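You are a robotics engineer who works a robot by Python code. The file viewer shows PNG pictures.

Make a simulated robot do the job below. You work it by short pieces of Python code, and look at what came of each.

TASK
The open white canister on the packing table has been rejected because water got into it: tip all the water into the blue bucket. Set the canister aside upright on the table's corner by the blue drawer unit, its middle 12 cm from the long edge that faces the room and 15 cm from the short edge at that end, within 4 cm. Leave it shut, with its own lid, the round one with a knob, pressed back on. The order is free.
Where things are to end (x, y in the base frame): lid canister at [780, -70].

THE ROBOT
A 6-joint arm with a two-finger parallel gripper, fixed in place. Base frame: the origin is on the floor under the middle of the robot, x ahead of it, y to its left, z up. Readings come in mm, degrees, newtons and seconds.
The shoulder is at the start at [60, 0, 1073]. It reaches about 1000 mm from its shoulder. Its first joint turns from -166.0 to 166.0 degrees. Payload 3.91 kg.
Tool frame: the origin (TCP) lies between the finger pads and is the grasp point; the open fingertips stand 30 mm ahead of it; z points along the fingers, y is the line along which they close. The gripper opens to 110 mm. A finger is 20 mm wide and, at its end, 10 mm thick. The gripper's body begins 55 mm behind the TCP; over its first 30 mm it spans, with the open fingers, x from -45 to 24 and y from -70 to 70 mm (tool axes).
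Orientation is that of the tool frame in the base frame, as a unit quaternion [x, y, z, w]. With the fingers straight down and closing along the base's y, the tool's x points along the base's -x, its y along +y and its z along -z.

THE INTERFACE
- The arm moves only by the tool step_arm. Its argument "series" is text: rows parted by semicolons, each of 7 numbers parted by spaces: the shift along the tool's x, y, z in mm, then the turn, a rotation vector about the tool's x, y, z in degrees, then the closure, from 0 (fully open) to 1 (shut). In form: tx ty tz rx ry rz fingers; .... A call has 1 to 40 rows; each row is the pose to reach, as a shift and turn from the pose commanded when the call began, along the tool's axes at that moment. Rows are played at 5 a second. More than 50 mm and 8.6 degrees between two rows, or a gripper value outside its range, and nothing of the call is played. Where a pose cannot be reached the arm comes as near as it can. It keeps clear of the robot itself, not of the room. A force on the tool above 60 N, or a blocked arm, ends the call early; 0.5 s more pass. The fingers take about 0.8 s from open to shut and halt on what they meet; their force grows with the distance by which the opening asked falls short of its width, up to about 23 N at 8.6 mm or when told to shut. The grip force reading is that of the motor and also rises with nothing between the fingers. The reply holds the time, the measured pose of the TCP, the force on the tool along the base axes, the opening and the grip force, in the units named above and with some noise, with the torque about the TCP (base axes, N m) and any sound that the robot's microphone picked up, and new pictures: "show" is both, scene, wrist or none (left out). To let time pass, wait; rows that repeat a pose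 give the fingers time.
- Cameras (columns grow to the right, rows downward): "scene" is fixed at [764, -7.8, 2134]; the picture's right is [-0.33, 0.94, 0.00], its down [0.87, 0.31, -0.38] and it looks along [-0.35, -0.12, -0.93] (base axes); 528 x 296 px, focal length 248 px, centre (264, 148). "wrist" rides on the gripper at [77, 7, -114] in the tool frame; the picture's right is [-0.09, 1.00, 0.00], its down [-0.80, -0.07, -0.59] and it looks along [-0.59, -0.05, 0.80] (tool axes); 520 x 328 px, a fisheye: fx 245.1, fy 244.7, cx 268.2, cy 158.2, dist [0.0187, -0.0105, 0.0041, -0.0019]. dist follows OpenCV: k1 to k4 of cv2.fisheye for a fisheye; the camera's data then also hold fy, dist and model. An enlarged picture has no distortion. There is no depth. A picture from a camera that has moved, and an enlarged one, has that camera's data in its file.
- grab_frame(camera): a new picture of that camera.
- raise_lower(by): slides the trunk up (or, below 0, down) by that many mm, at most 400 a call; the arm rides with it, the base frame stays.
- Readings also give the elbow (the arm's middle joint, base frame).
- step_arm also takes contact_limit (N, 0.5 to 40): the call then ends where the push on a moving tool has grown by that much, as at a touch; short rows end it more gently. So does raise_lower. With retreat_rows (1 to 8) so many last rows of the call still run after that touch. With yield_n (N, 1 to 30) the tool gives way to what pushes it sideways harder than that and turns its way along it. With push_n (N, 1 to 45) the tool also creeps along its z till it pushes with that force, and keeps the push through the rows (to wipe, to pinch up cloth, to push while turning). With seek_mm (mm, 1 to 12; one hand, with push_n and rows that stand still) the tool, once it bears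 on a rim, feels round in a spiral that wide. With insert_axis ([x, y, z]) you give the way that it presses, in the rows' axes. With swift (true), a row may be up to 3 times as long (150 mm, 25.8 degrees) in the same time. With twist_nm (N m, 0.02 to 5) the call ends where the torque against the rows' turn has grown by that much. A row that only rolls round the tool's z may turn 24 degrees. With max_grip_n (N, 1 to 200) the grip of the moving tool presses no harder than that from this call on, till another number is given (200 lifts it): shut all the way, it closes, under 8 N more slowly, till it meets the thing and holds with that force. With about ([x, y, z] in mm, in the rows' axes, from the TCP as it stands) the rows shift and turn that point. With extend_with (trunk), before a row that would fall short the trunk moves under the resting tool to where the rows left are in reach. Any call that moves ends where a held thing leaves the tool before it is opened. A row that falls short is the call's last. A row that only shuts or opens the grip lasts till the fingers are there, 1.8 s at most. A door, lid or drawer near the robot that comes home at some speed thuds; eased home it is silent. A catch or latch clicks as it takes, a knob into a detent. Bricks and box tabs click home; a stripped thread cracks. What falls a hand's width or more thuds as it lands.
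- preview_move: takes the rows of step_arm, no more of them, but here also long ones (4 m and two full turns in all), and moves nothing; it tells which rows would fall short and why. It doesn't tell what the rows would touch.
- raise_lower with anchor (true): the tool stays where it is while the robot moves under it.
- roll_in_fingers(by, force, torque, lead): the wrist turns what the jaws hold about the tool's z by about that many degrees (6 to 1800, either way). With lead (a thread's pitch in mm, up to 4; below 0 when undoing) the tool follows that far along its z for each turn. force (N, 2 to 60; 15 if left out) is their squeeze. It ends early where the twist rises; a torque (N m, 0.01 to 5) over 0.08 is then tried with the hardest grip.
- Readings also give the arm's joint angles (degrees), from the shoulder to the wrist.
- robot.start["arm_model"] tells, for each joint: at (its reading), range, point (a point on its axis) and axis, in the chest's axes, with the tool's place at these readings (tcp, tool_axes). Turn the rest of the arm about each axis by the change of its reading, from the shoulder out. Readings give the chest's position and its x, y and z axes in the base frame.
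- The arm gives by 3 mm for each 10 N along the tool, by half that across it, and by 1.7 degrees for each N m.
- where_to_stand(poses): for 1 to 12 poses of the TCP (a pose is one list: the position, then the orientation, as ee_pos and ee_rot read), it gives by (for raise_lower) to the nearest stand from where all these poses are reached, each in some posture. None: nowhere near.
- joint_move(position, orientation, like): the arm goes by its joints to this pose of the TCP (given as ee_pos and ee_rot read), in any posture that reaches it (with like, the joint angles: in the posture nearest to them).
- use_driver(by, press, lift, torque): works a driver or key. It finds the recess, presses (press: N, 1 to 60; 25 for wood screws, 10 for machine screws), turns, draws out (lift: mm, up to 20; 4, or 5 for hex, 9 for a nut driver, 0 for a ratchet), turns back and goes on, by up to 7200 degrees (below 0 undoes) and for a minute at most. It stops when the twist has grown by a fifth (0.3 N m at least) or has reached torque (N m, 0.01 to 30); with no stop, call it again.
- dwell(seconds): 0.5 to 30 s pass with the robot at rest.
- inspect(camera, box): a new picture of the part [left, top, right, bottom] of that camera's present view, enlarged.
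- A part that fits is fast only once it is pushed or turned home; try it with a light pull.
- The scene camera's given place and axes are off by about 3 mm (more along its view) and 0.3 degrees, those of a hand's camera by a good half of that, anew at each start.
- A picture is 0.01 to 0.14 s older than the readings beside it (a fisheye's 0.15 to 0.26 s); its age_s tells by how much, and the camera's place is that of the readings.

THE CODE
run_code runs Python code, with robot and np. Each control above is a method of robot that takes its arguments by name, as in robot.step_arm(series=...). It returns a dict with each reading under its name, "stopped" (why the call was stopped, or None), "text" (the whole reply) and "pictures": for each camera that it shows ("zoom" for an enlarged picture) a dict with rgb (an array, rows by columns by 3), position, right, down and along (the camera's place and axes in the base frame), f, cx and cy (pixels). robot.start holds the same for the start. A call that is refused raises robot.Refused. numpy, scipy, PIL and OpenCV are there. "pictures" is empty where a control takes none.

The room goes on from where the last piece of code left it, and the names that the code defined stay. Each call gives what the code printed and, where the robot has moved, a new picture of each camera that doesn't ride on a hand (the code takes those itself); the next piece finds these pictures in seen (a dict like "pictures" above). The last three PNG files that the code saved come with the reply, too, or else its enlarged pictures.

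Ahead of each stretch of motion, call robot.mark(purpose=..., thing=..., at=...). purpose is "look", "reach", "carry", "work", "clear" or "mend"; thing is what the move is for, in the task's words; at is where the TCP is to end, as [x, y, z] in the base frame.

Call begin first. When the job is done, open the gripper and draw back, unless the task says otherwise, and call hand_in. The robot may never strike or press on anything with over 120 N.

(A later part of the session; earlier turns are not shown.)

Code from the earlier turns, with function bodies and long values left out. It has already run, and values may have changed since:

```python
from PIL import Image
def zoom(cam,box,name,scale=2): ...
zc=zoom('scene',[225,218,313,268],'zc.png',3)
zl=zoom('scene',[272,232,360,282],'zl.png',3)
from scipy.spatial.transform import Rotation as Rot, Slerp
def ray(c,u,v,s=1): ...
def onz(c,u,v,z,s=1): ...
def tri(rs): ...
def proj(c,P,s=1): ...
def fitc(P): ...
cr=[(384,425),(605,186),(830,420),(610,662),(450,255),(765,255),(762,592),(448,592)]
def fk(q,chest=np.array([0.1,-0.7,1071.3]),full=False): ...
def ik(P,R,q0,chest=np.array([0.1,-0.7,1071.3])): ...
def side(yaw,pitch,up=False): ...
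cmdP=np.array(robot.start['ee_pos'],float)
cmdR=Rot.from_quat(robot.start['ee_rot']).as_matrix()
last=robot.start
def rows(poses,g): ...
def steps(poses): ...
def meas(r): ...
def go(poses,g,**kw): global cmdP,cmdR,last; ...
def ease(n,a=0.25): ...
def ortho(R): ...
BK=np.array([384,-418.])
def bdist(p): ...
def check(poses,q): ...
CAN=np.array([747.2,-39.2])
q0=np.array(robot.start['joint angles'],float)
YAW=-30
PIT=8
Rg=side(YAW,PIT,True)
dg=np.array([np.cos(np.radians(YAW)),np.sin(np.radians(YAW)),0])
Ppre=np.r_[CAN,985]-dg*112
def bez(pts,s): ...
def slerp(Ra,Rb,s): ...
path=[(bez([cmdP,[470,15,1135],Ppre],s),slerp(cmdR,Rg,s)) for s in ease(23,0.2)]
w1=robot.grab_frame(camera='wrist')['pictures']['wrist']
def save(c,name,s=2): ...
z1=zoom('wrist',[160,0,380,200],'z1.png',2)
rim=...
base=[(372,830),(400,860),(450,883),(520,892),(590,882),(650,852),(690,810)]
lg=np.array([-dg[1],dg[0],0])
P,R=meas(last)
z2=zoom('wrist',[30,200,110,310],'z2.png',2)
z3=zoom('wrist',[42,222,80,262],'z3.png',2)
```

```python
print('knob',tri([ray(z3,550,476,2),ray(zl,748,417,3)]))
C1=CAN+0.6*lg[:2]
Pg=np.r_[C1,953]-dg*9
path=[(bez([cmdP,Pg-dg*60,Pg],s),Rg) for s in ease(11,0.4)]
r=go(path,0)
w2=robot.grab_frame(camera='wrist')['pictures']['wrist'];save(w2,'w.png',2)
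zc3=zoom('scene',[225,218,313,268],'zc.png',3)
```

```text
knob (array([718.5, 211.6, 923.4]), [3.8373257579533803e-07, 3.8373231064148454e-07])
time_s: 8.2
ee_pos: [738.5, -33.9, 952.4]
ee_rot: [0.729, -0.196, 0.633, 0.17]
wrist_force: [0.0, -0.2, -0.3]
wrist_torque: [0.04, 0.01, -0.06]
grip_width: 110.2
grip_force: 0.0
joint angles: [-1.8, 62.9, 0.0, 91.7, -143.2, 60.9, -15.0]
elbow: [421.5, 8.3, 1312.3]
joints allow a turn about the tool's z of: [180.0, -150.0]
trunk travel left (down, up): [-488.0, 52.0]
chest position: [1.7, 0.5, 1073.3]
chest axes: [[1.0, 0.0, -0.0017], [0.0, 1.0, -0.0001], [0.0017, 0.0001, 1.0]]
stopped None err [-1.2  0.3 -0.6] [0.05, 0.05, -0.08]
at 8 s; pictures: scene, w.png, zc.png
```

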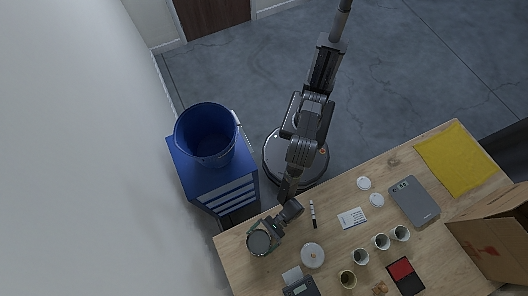

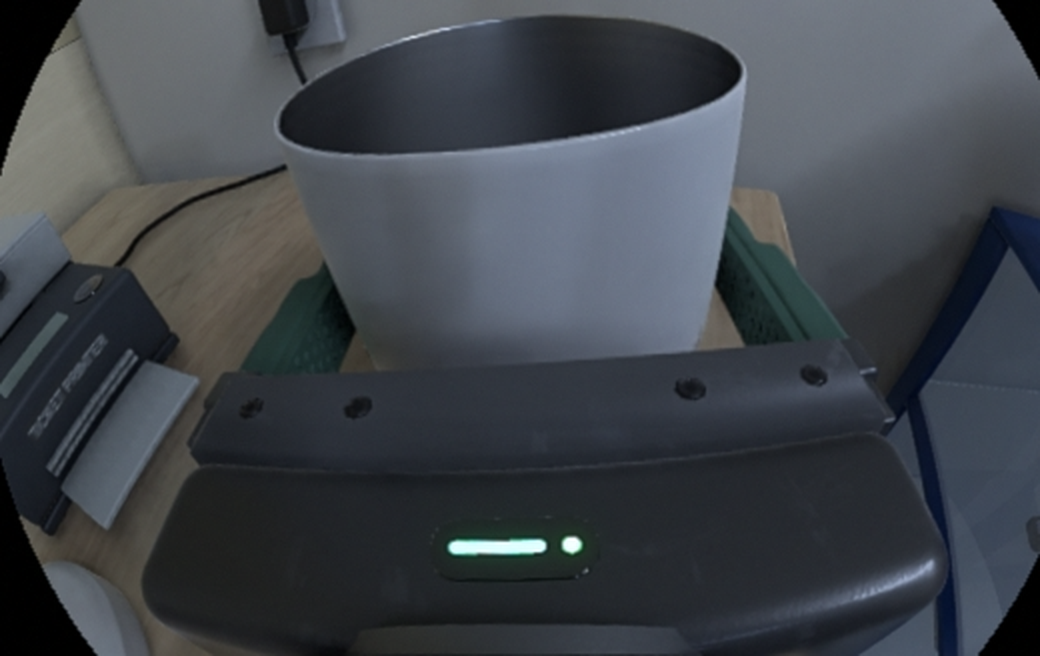

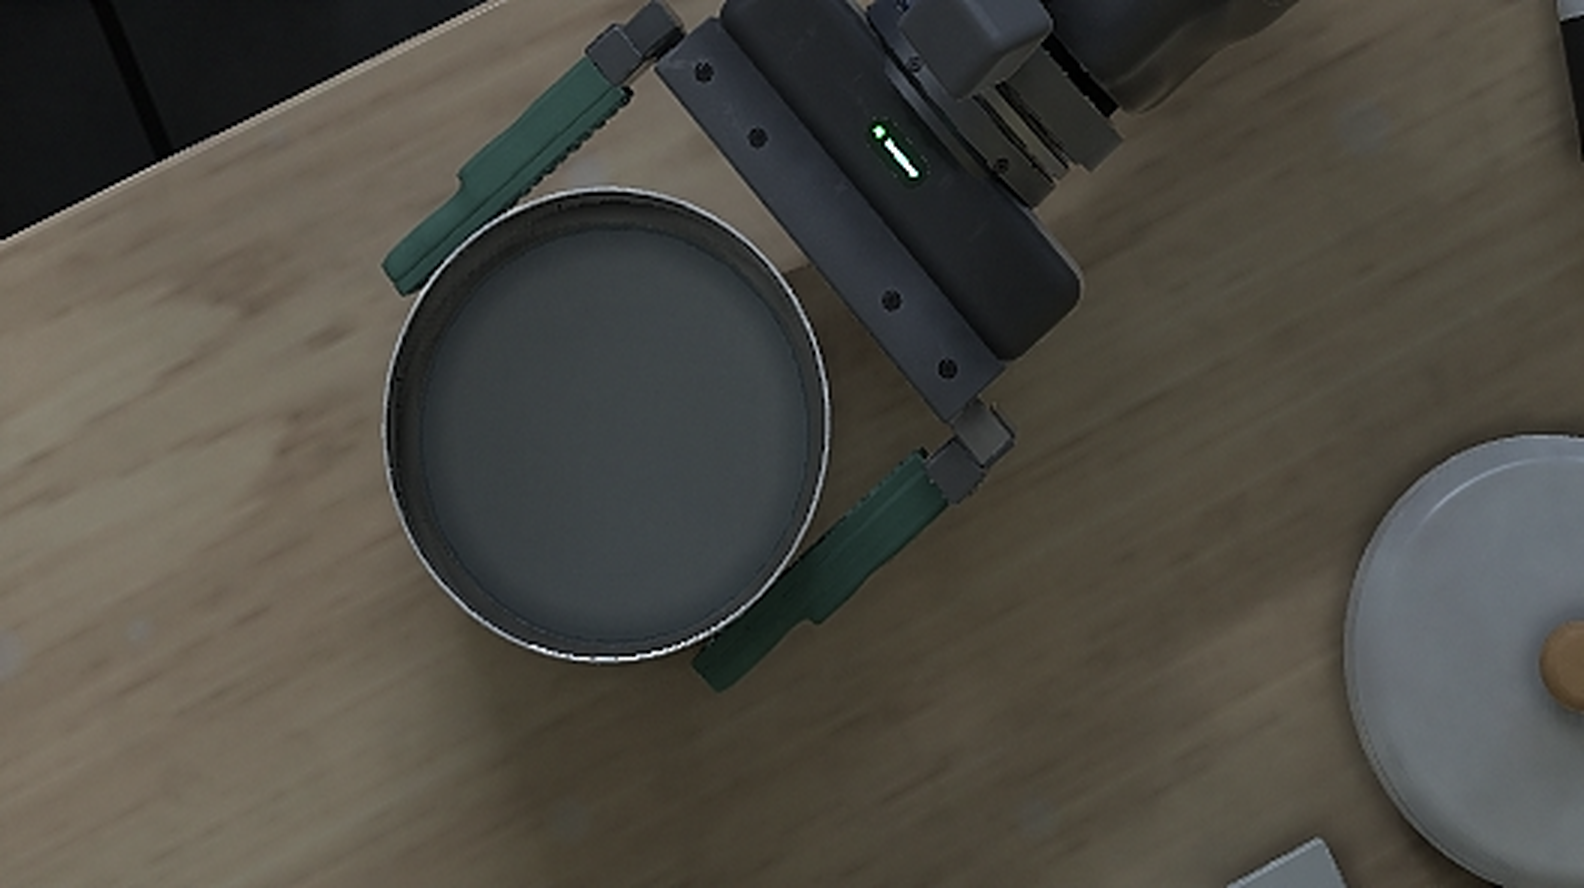

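```python
r=go([(cmdP,cmdR)],1)
w3=robot.grab_frame(camera='wrist')['pictures']['wrist'];save(w3,'w.png',2)
PY=-78
dp=np.array([np.cos(np.radians(PY)),np.sin(np.radians(PY)),0]);lp=np.array([-dp[1],dp[0],0])
def pourpose(th):
    off=np.interp(th,[0,60,90,125],[100,90,75,45])
    return np.r_[BK,1262]+lp*off-dp*12, Rot.from_rotvec(dp*np.radians(th)).as_matrix()@side(PY,PIT,True)
Pp,Rp=pourpose(0)
def sm(s): return s*s*(3-2*s)
carry=[(bez([Pg,Pg+[0,0,200],[640,-250,1275],Pp],s),side(YAW+(PY-YAW)*s**1.6,PIT,True)) for s in ease(24,0.3)]
print(steps(carry));check(carry+[pourpose(t) for t in range(10,130,15)],last['joint angles'])
print(robot.preview_move(series=rows(carry+[pourpose(t) for t in range(10,130,15)],1))['text'])
```

```text
time_s: 9.3
ee_pos: [739.4, -33.2, 953.8]
ee_rot: [0.73, -0.196, 0.632, 0.17]
wrist_force: [0.5, 0.7, 0.0]
mean force: [0.04, 0.34, 0.11]
wrist_torque: [0.03, -0.09, 0.02]
grip_width: 105.1
grip_force: 22.9
joint angles: [-1.8, 62.8, 0.0, 91.8, -143.2, 60.9, -15.0]
elbow: [421.5, 8.3, 1312.3]
joints allow a turn about the tool's z of: [180.0, -150.0]
trunk travel left (down, up): [-488.0, 52.0]
chest position: [1.8, 0.6, 1073.3]
chest axes: [[1.0, 0.0, -0.0017], [0.0, 1.0, -0.0002], [0.0017, 0.0002, 1.0]]
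stopped None err [-0.3  1.   0.8] [0.09, 0.21, -0.08]
(np.float64(33.340687711486034), np.float64(3.5113486639440694))
[739.7 -34.2 956.5] [  -1.7   62.6   91.6 -143.2   60.5  -15.2] e0.0 fore 284 hand 316 wristz 985
[739.5 -34.5 966.7] [  -1.8   61.3   92.  -142.8   59.8  -15.9] e0.0 fore 286 hand 314 wristz 995
[738.9 -35.8 982.8] [  -1.8   59.4   92.5 -141.9   58.8  -17. ] e0.0 fore 288 hand 310 wristz 1011
[ 737.4  -38.9 1003.7] [  -1.7   56.8   93.2 -140.6   57.5  -18.6] e0.0 fore 291 hand 304 wristz 1032
[ 734.6  -44.7 1027.9] [  -1.5   53.9   93.9 -138.9   56.1  -20.6] e0.0 fore 294 hand 295 wristz 1056
[ 730.1  -53.7 1053.8] [  -1.1   50.8   94.7 -136.9   54.6  -23. ] e0.0 fore 297 hand 283 wristz 1082
[ 723.8  -65.8 1079.8] [  -0.5   47.6   95.5 -134.6   53.3  -25.5] e0.0 fore 298 hand 268 wristz 1108
[ 716.   -80.6 1104.7] [   0.4   44.5   96.2 -132.3   52.1  -28.2] e0.0 fore 298 hand 250 wristz 1133
[ 706.6  -97.5 1127.9] [   1.5   41.6   96.9 -129.9   51.1  -30.9] e0.0 fore 296 hand 232 wristz 1156
[ 695.7 -116.5 1149.5] [   2.8   38.9   97.5 -127.5   50.3  -33.5] e0.0 fore 293 hand 215 wristz 1178
[ 683.4 -137.1 1169.4] [   4.3   36.3   98.1 -125.2   49.6  -36.1] e0.0 fore 288 hand 193 wristz 1198
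[ 669.7 -159.2 1187.5] [   6.    33.9   98.6 -122.9   49.1  -38.6] e0.0 fore 281 hand 169 wristz 1216
[ 654.6 -182.4 1203.8] [   7.9   31.8   99.1 -120.8   48.8  -41. ] e0.0 fore 273 hand 147 wristz 1232
[ 638.2 -206.4 1218.2] [   9.9   29.8   99.5 -118.7   48.6  -43.2] e0.0 fore 263 hand 125 wristz 1247
[ 620.5 -231.1 1230.7] [  12.2   28.    99.9 -116.9   48.6  -45.2] e0.0 fore 251 hand 106 wristz 1259
[ 601.5 -256.2 1241.3] [  14.6   26.5  100.3 -115.2   48.7  -47. ] e0.0 fore 238 hand 91 wristz 1270
[ 581.3 -281.3 1249.8] [  17.1   25.3  100.7 -113.7   49.   -48.5] e0.0 fore 225 hand 80 wristz 1278
[ 560.2 -305.9 1256.2] [  19.7   24.2  101.  -112.4   49.4  -49.7] e0.0 fore 213 hand 77 wristz 1285
[ 539.3 -328.7 1260.3] [  22.3   23.5  101.4 -111.3   49.9  -50.5] e0.0 fore 202 hand 80 wristz 1289
[ 519.8 -348.5 1262.4] [  24.6   23.   101.7 -110.5   50.5  -51. ] e0.0 fore 191 hand 82 wristz 1291
[ 503.1 -364.5 1262.9] [  26.6   22.7  102.  -110.    51.1  -51.2] e0.0 fore 183 hand 83 wristz 1291
[ 490.2 -376.1 1262.7] [  28.1   22.6  102.3 -109.6   51.6  -51.3] e0.0 fore 177 hand 83 wristz 1291
[ 482.1 -383.1 1262.2] [  29.    22.6  102.4 -109.4   51.9  -51.3] e0.0 fore 173 hand 82 wristz 1291
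[ 479.3 -385.5 1262. ] [  29.3   22.6  102.5 -109.3   52.   -51.3] e0.0 fore 171 hand 82 wristz 1291
[ 477.7 -385.8 1262. ] [  30.2   22.   103.2 -111.4   50.4  -40. ] e0.0 fore 170 hand 70 wristz 1290
[ 475.2 -386.3 1262. ] [  31.7   21.3  104.4 -115.4   48.4  -22.5] e0.0 fore 166 hand 56 wristz 1288
[ 472.8 -386.9 1262. ] [  33.2   20.8  105.4 -120.    47.    -4.4] e0.0 fore 161 hand 46 wristz 1284
[ 470.4 -387.4 1262. ] [  34.7   20.5  106.4 -124.9   46.6   14.1] e0.0 fore 155 hand 40 wristz 1278
[ 464.6 -388.6 1262. ] [  36.4   20.3  107.5 -129.9   46.9   32.8] e0.0 fore 148 hand 41 wristz 1272
[ 457.3 -390.1 1262. ] [  38.    20.1  108.7 -134.4   48.    51.2] e0.0 fore 140 hand 46 wristz 1264
[ 446.5 -392.5 1262. ] [  39.7   19.9  110.  -138.4   49.7   69.3] e0.0 fore 133 hand 43 wristz 1257
[ 433.9 -395.1 1262. ] [  41.4   19.7  111.3 -141.5   51.8   86.7] e0.0 fore 126 hand 39 wristz 1250
every row is in reach
at 9 s; pictures: scene, w.png
```

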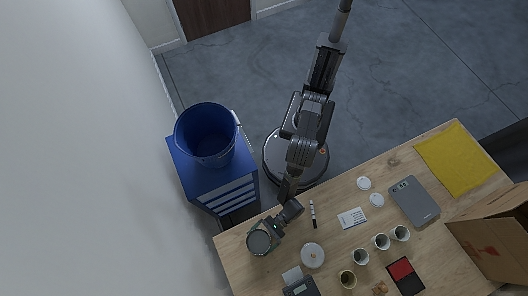

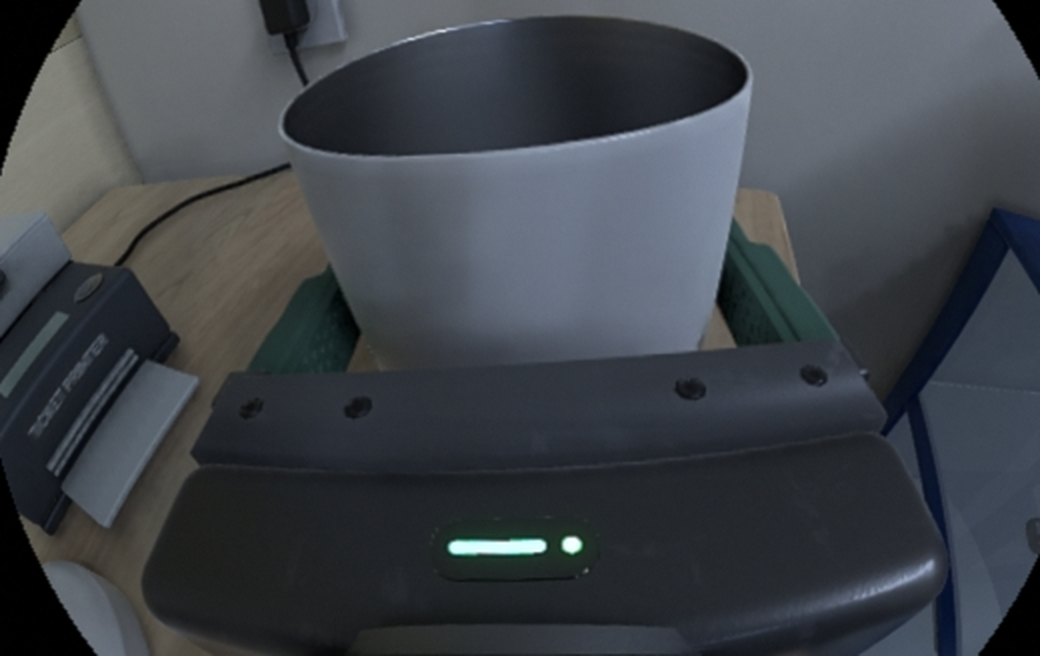

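```python
Pgm,Rgm=meas(last)
robot.mark(purpose='carry',thing='white canister',at=Pp.round().tolist())
r=go(carry,1)
w4=robot.grab_frame(camera='wrist')['pictures']['wrist'];save(w4,'w.png',2)
zb2=zoom('scene',[150,90,290,180],'zb.png',3)
```

```text
time_s: 15.2
ee_pos: [478.7, -385.6, 1261.2]
ee_rot: [0.589, -0.473, 0.509, 0.412]
wrist_force: [0.0, 0.1, -3.5]
wrist_torque: [0.01, 0.03, 0.0]
grip_width: 105.2
grip_force: 22.9
joint angles: [29.4, 22.4, 0.0, 102.8, -109.7, 52.0, -51.1]
elbow: [161.8, -56.5, 1486.0]
joints allow a turn about the tool's z of: [220.0, -120.0]
trunk travel left (down, up): [-488.0, 52.0]
chest position: [1.3, -0.8, 1072.6]
chest axes: [[1.0, 0.0, -0.0008], [0.0, 1.0, 0.0008], [0.0008, -0.0008, 1.0]]
stopped None err [-0.6 -0.1 -0.8] [0.11, 0.25, 0.28]
at 15 s; pictures: scene, w.png, zb.png
```

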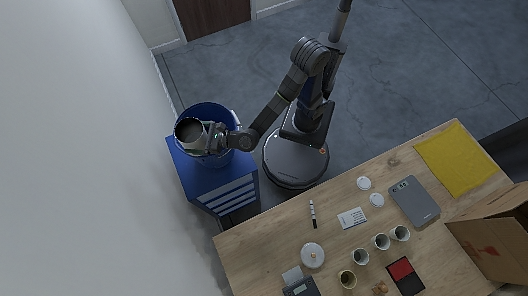

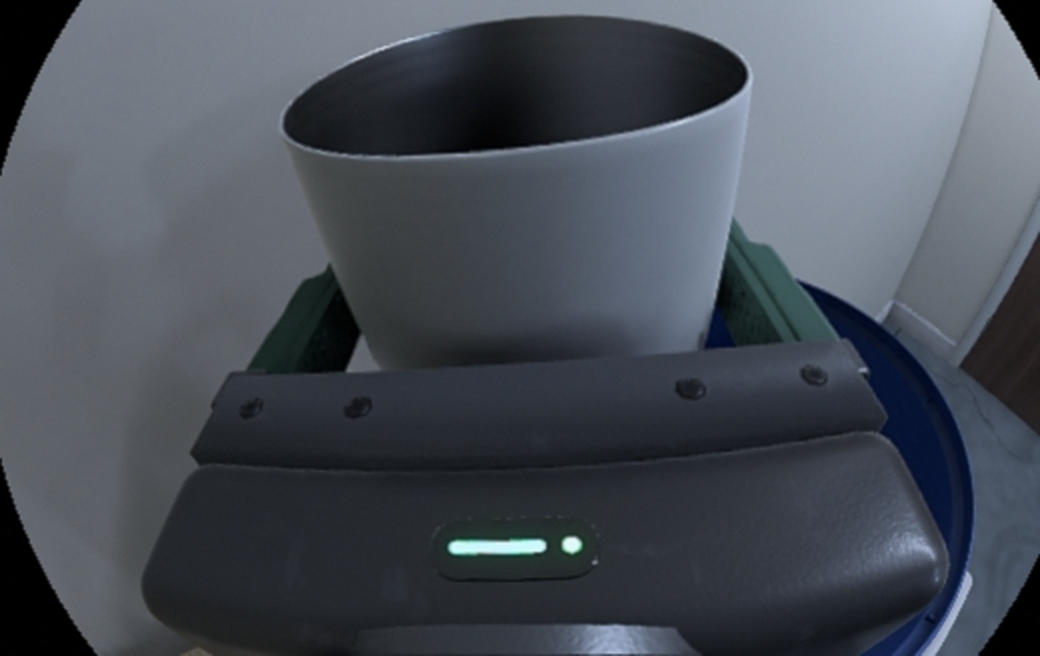

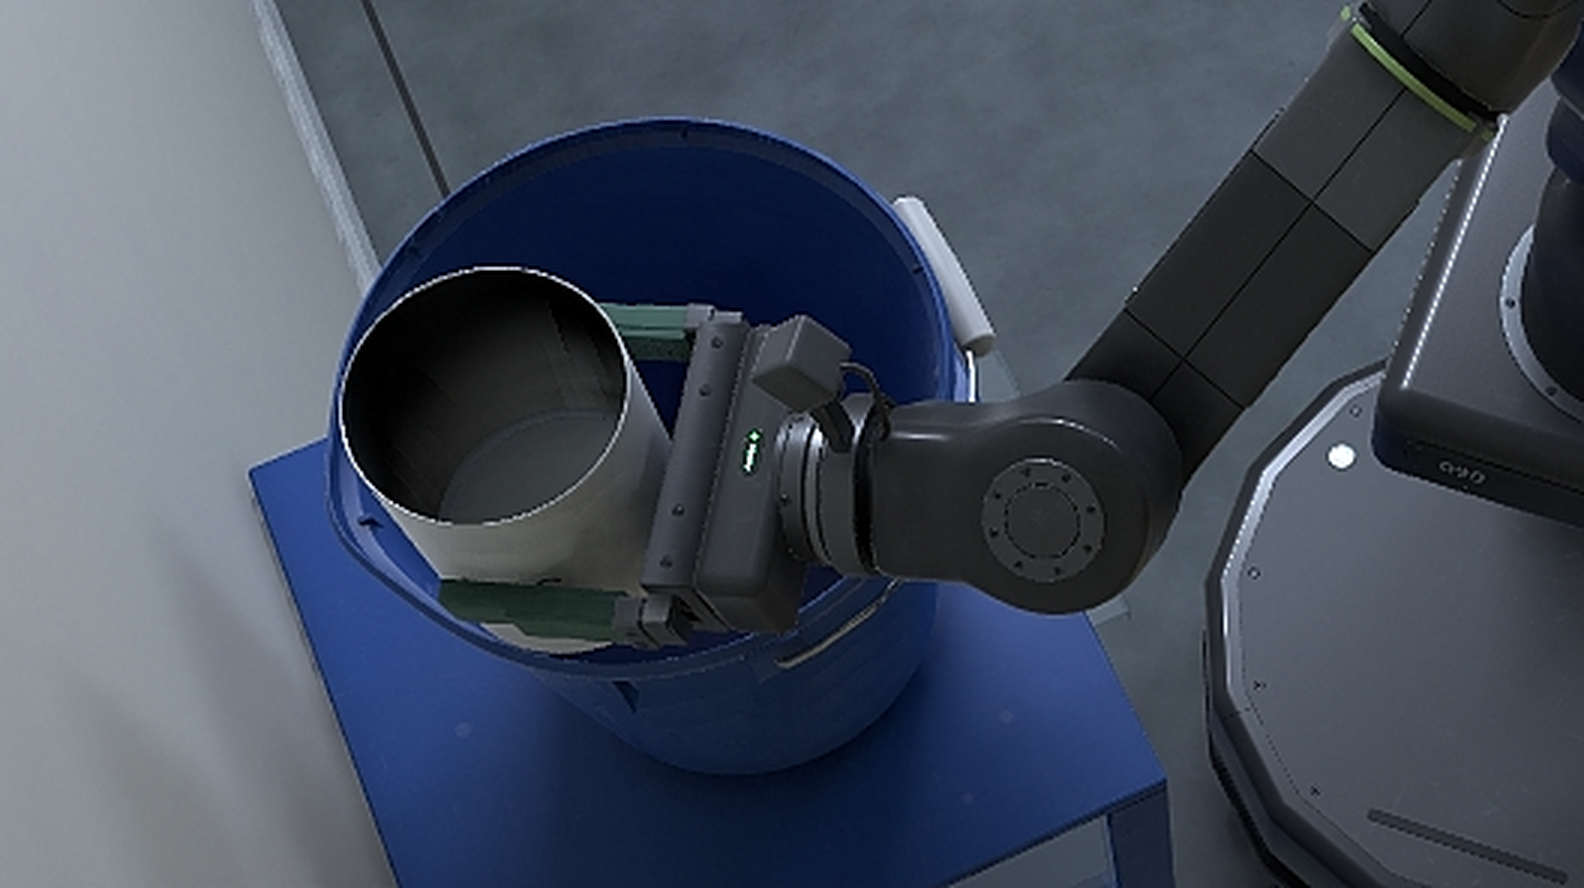

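```python
ths=[2,7,14,22,30,38,45,51,56,60,63]+list(np.arange(65.5,94,2.5))+[96,100,105,110,115,119,122]+[122]*8
print(len(ths))
robot.mark(purpose='work',thing='water into the blue bucket',at=pourpose(122)[0].round().tolist())
r=go([pourpose(t) for t in ths],1)
w5=robot.grab_frame(camera='wrist')['pictures']['wrist'];save(w5,'w.png',2)
zb2=zoom('scene',[150,90,290,180],'zb.png',3)
```

```text
38
time_s: 22.9
ee_pos: [430.3, -395.8, 1262.0]
ee_rot: [0.074, 0.678, -0.661, 0.311]
wrist_force: [-0.6, -0.3, -2.8]
mean force: [-0.11, 0.21, -2.08]
wrist_torque: [0.01, 0.04, -0.01]
grip_width: 105.1
grip_force: 23.1
joint angles: [42.0, 19.4, 0.0, 112.1, -142.4, 52.6, 94.3]
elbow: [131.7, -64.7, 1494.9]
joints allow a turn about the tool's z of: [70.0, -260.0]
trunk travel left (down, up): [-488.0, 52.0]
chest position: [1.0, -0.8, 1072.6]
chest axes: [[1.0, 0.0, -0.0005], [0.0, 1.0, 0.0008], [0.0005, -0.0008, 1.0]]
stopped None err [2.3 0.6 0. ] [0.18, 0.4, 0.15]
at 23 s; pictures: scene, w.png, zb.png
```

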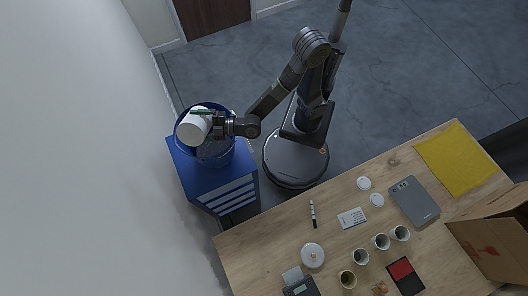

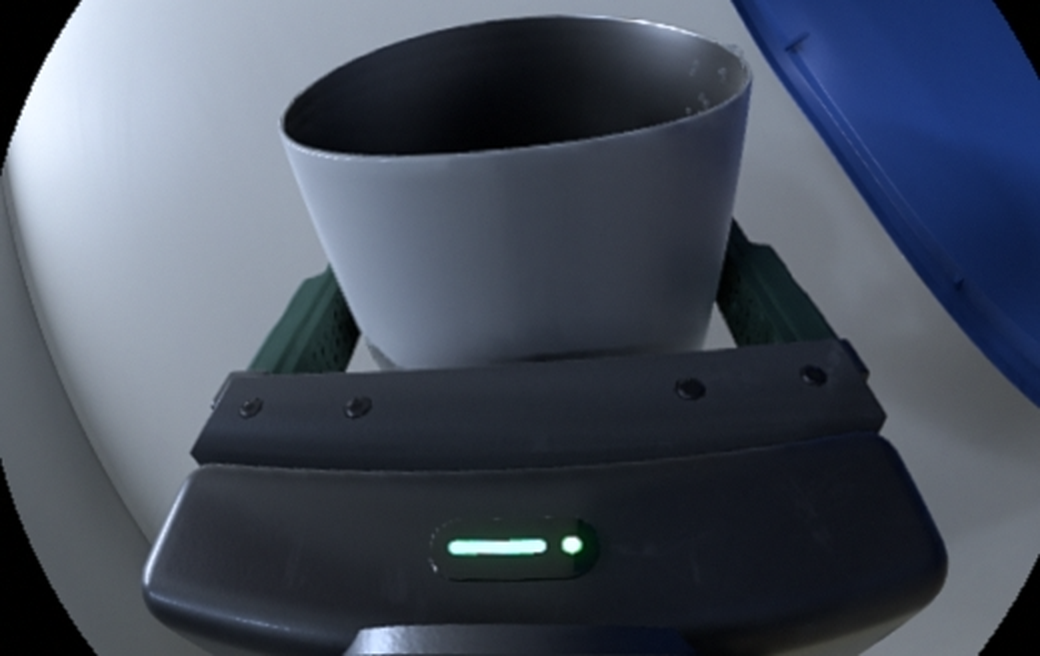

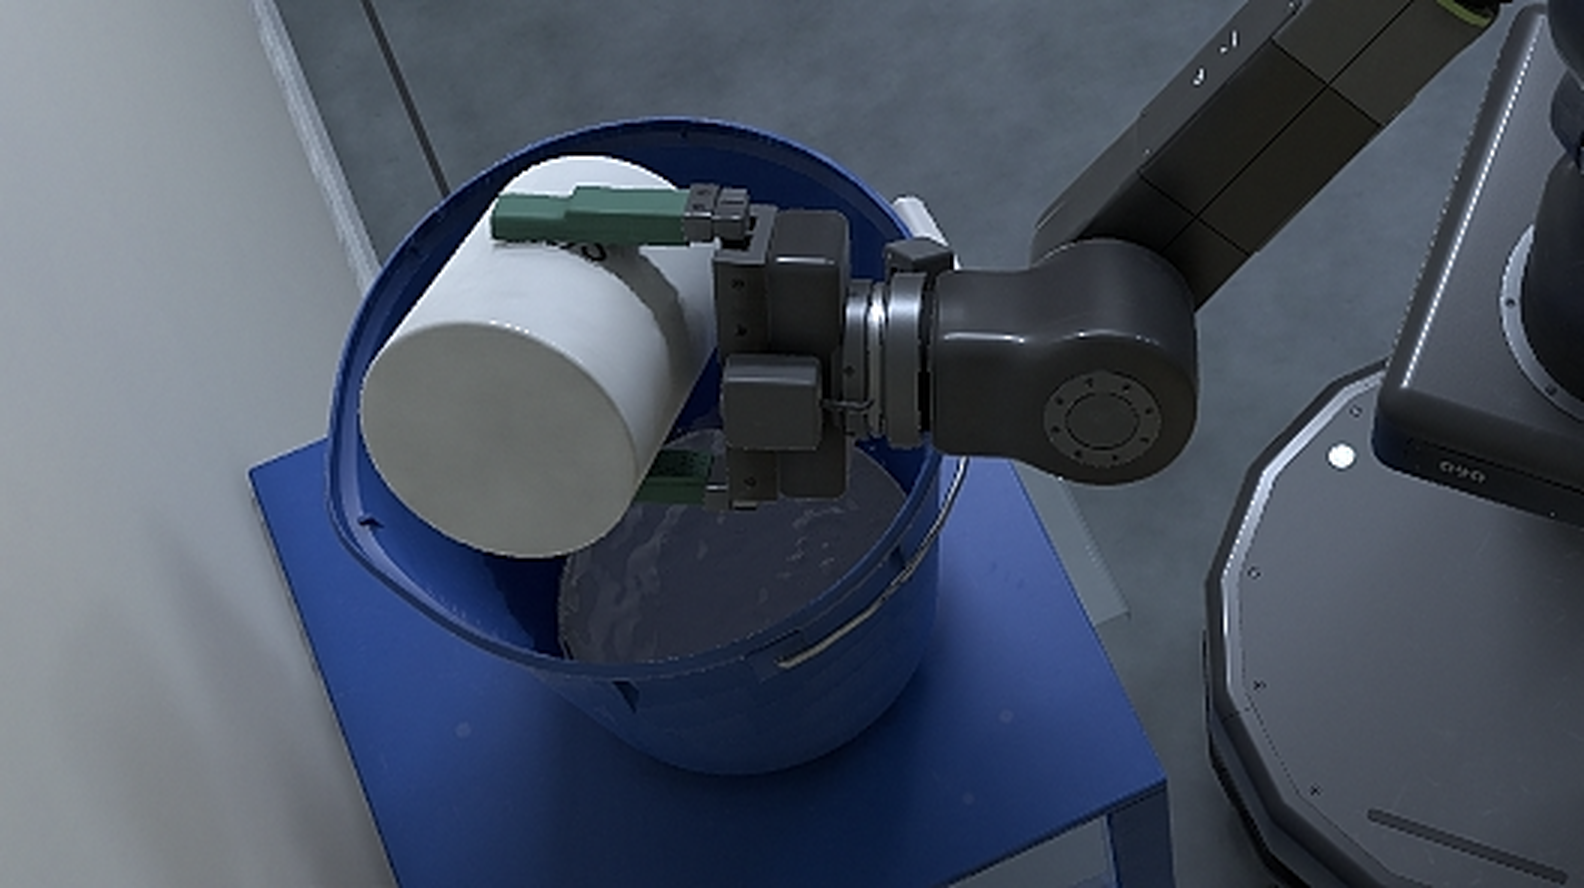

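```python
z=zoom('wrist',[310,0,400,80],'z1.png',2)
```

```text
at 24 s; pictures: z1.png
```

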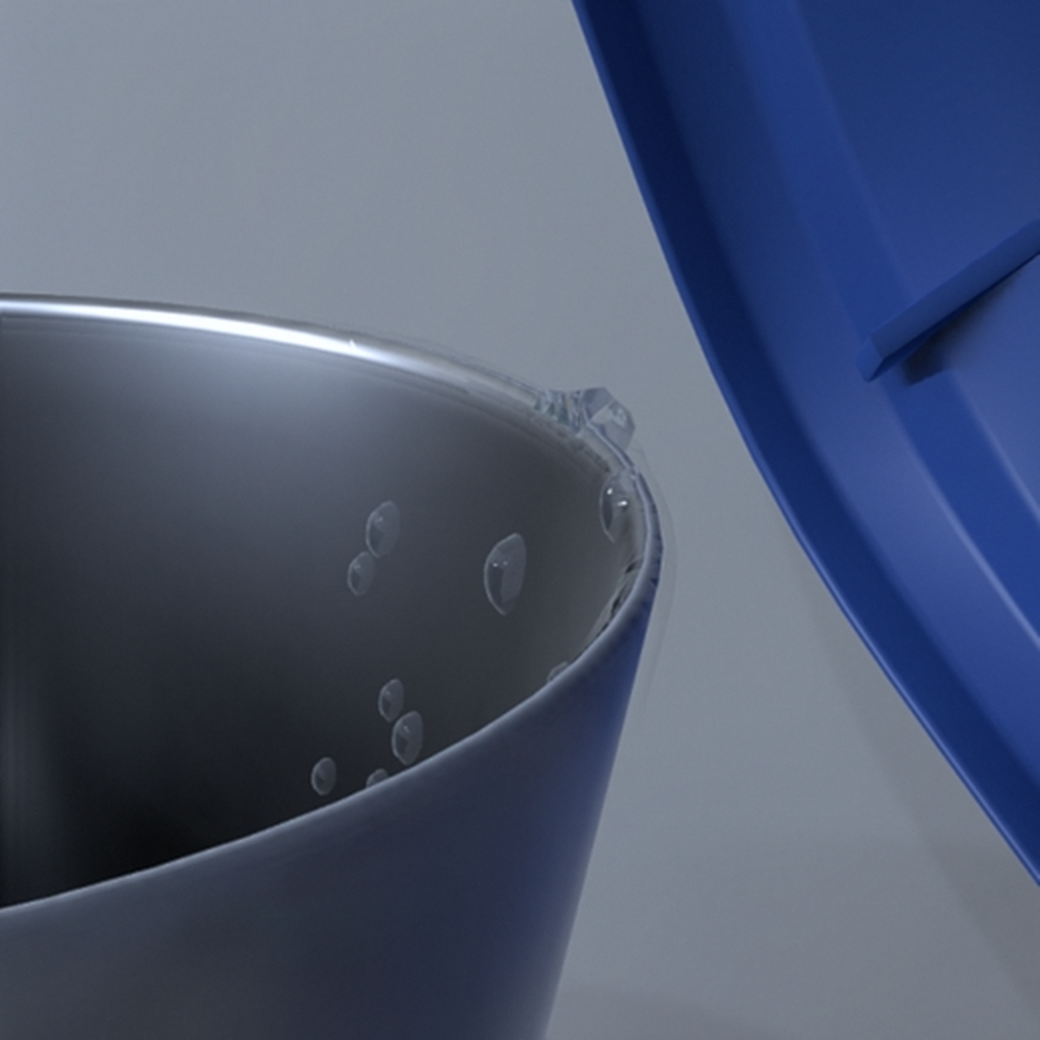

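```python
TG=np.array([780,-67.])
Pl=np.r_[TG,952.5]-dg*9
N=38
th_s=np.r_[122*(1-ease(20,0.25)),np.zeros(N-20)]
s_s=np.r_[np.zeros(11),ease(N-11,0.4)]
back=[]
for th,s in zip(th_s,s_s):
    yw=PY+(YAW-PY)*(1-(1-s)**1.6)
    d=np.array([np.cos(np.radians(yw)),np.sin(np.radians(yw)),0])
    P=bez([Pp,[650,-260,1280],Pl+[0,0,180],Pl],s)+(pourpose(th)[0]-Pp)
    back.append((P,Rot.from_rotvec(d*np.radians(th)).as_matrix()@side(yw,PIT,True)))
print(steps(back));check(back,last['joint angles'])
print(robot.preview_move(series=rows(back,1))['text'])
```

```text
(np.float64(32.58532687572233), np.float64(7.692630173013057))
[ 429.  -396.2 1262. ] [  41.9   19.6  111.8 -142.3   52.7   93.3] e0.0 fore 124 hand 39 wristz 1247
[ 431.9 -395.6 1262. ] [  41.6   19.7  111.5 -141.9   52.2   89.5] e0.0 fore 125 hand 39 wristz 1249
[ 436.3 -394.6 1262. ] [  41.1   19.7  111.1 -141.    51.4   83.5] e0.0 fore 127 hand 39 wristz 1251
[ 441.8 -393.4 1262. ] [  40.4   19.8  110.5 -139.7   50.4   75.9] e0.0 fore 130 hand 41 wristz 1254
[ 448.  -392.1 1262. ] [  39.5   19.9  109.8 -138.    49.5   67.2] e0.0 fore 134 hand 44 wristz 1258
[ 454.2 -390.8 1262. ] [  38.5   20.1  109.1 -136.    48.7   58.2] e0.0 fore 138 hand 48 wristz 1262
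[ 458.1 -390.  1262. ] [  37.8   20.1  108.5 -134.    47.9   49.2] e0.0 fore 141 hand 45 wristz 1265
[ 461.8 -389.2 1262. ] [  37.    20.2  108.  -131.8   47.2   40.1] e0.0 fore 145 hand 42 wristz 1269
[ 465.4 -388.4 1262. ] [  36.2   20.3  107.4 -129.4   46.8   30.8] e0.0 fore 149 hand 40 wristz 1272
[ 469.1 -387.7 1262. ] [  35.3   20.5  106.7 -126.8   46.7   21.5] e0.0 fore 152 hand 40 wristz 1276
[ 470.6 -387.3 1262. ] [  34.6   20.5  106.3 -124.4   46.6   12.3] e0.0 fore 156 hand 41 wristz 1279
[ 473.8 -385.6 1262.2] [  33.6   20.7  105.8 -122.    46.7    3.1] e0.0 fore 159 hand 43 wristz 1282
[ 480.8 -381.  1262.7] [  32.3   20.9  105.1 -119.8   46.8   -6.1] e0.0 fore 164 hand 47 wristz 1285
[ 491.4 -373.6 1263.3] [  30.5   21.3  104.2 -117.7   47.   -15.2] e0.0 fore 171 hand 52 wristz 1288
[ 505.3 -363.3 1263.5] [  28.5   21.8  103.3 -115.8   47.3  -24.1] e0.0 fore 178 hand 59 wristz 1290
[ 522.  -350.2 1262.9] [  26.1   22.5  102.2 -114.3   47.7  -32.6] e0.0 fore 187 hand 65 wristz 1290
[ 541.  -334.4 1261. ] [  23.6   23.5  101.2 -113.4   48.   -39.8] e0.0 fore 197 hand 70 wristz 1289
[ 561.4 -316.4 1257.4] [  21.1   24.6  100.2 -113.1   48.3  -45.1] e0.0 fore 207 hand 73 wristz 1286
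[ 582.7 -296.3 1251.7] [  18.6   26.    99.3 -113.6   48.3  -47.9] e0.0 fore 218 hand 77 wristz 1280
[ 604.  -274.9 1243.7] [  16.3   27.4   98.5 -114.9   48.   -47.8] e0.0 fore 228 hand 84 wristz 1272
[ 624.9 -252.7 1233.3] [  14.2   29.1   97.8 -116.7   47.6  -46.2] e0.0 fore 239 hand 97 wristz 1262
[ 645.1 -230.3 1220.8] [  12.2   31.    97.1 -118.7   47.4  -44.2] e0.0 fore 249 hand 115 wristz 1249
[ 664.  -208.4 1206.4] [  10.4   33.1   96.3 -120.9   47.3  -42. ] e0.0 fore 258 hand 135 wristz 1235
[ 681.6 -187.1 1190.1] [   8.7   35.4   95.5 -123.2   47.3  -39.7] e0.0 fore 265 hand 157 wristz 1219
[ 697.8 -166.7 1172.2] [   7.2   37.9   94.6 -125.6   47.5  -37.3] e0.0 fore 270 hand 181 wristz 1201
[ 712.6 -147.5 1152.8] [   5.9   40.4   93.7 -128.    47.8  -34.8] e0.0 fore 275 hand 205 wristz 1181
[ 726.  -129.7 1131.8] [   4.7   43.2   92.7 -130.5   48.3  -32.3] e0.0 fore 277 hand 222 wristz 1160
[ 737.7 -113.4 1109.6] [   3.7   46.    91.7 -133.    49.   -29.8] e0.0 fore 278 hand 237 wristz 1138
[ 747.7  -99.3 1086.6] [   2.9   48.8   90.7 -135.4   49.8  -27.4] e0.0 fore 279 hand 254 wristz 1115
[ 755.8  -87.5 1063.5] [   2.3   51.7   89.8 -137.6   50.7  -25.1] e0.0 fore 277 hand 269 wristz 1092
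[ 761.9  -78.3 1040.9] [   1.9   54.4   88.8 -139.6   51.6  -23.1] e0.0 fore 275 hand 282 wristz 1069
[ 766.4  -71.6 1019.7] [   1.7   56.9   88.  -141.3   52.7  -21.3] e0.0 fore 272 hand 292 wristz 1048
[ 769.3  -67.2 1000.5] [   1.5   59.2   87.3 -142.7   53.6  -19.7] e0.0 fore 269 hand 299 wristz 1029
[771.  -64.5 983.9] [   1.5   61.1   86.6 -143.8   54.5  -18.5] e0.0 fore 267 hand 304 wristz 1012
[771.8 -63.2 970.5] [   1.5   62.7   86.1 -144.6   55.3  -17.6] e0.0 fore 265 hand 308 wristz 999
[772.1 -62.6 960.6] [   1.5   63.8   85.8 -145.2   55.9  -16.9] e0.0 fore 264 hand 310 wristz 989
[772.2 -62.5 954.5] [   1.5   64.5   85.6 -145.4   56.3  -16.6] e0.0 fore 264 hand 311 wristz 983
[772.2 -62.5 952.5] [   1.5   64.7   85.5 -145.5   56.4  -16.5] e0.0 fore 264 hand 311 wristz 981
every row is in reach
at 24 s; pictures: scene
```

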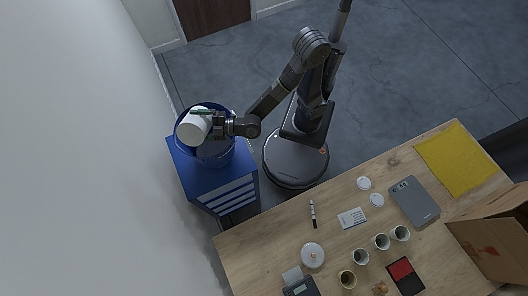

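```python
robot.mark(purpose='carry',thing='white canister',at=Pl.round().tolist())
r=go(back,1)
w6=robot.grab_frame(camera='wrist')['pictures']['wrist'];save(w6,'w.png',2)
zc4=zoom('scene',[215,222,303,272],'zc.png',3)
zb2=zoom('scene',[140,95,300,215],'zb.png',3)
```

```text
time_s: 32.2
ee_pos: [772.3, -61.4, 953.2]
ee_rot: [0.729, -0.197, 0.633, 0.171]
wrist_force: [0.0, 0.5, -0.5]
wrist_torque: [0.08, 0.0, 0.04]
grip_width: 105.1
grip_force: 22.8
joint angles: [1.3, 64.7, 0.0, 85.5, -144.9, 56.6, -16.8]
elbow: [428.4, -11.1, 1302.6]
joints allow a turn about the tool's z of: [190.0, -150.0]
trunk travel left (down, up): [-488.0, 52.0]
chest position: [1.5, 0.0, 1073.2]
chest axes: [[1.0, 0.0, -0.0018], [0.0, 1.0, 0.0001], [0.0018, -0.0001, 1.0]]
stopped None err [0.1 1.1 0.7] [0.04, 0.05, -0.24]
at 32 s; pictures: scene, w.png, zc.png, zb.png
```

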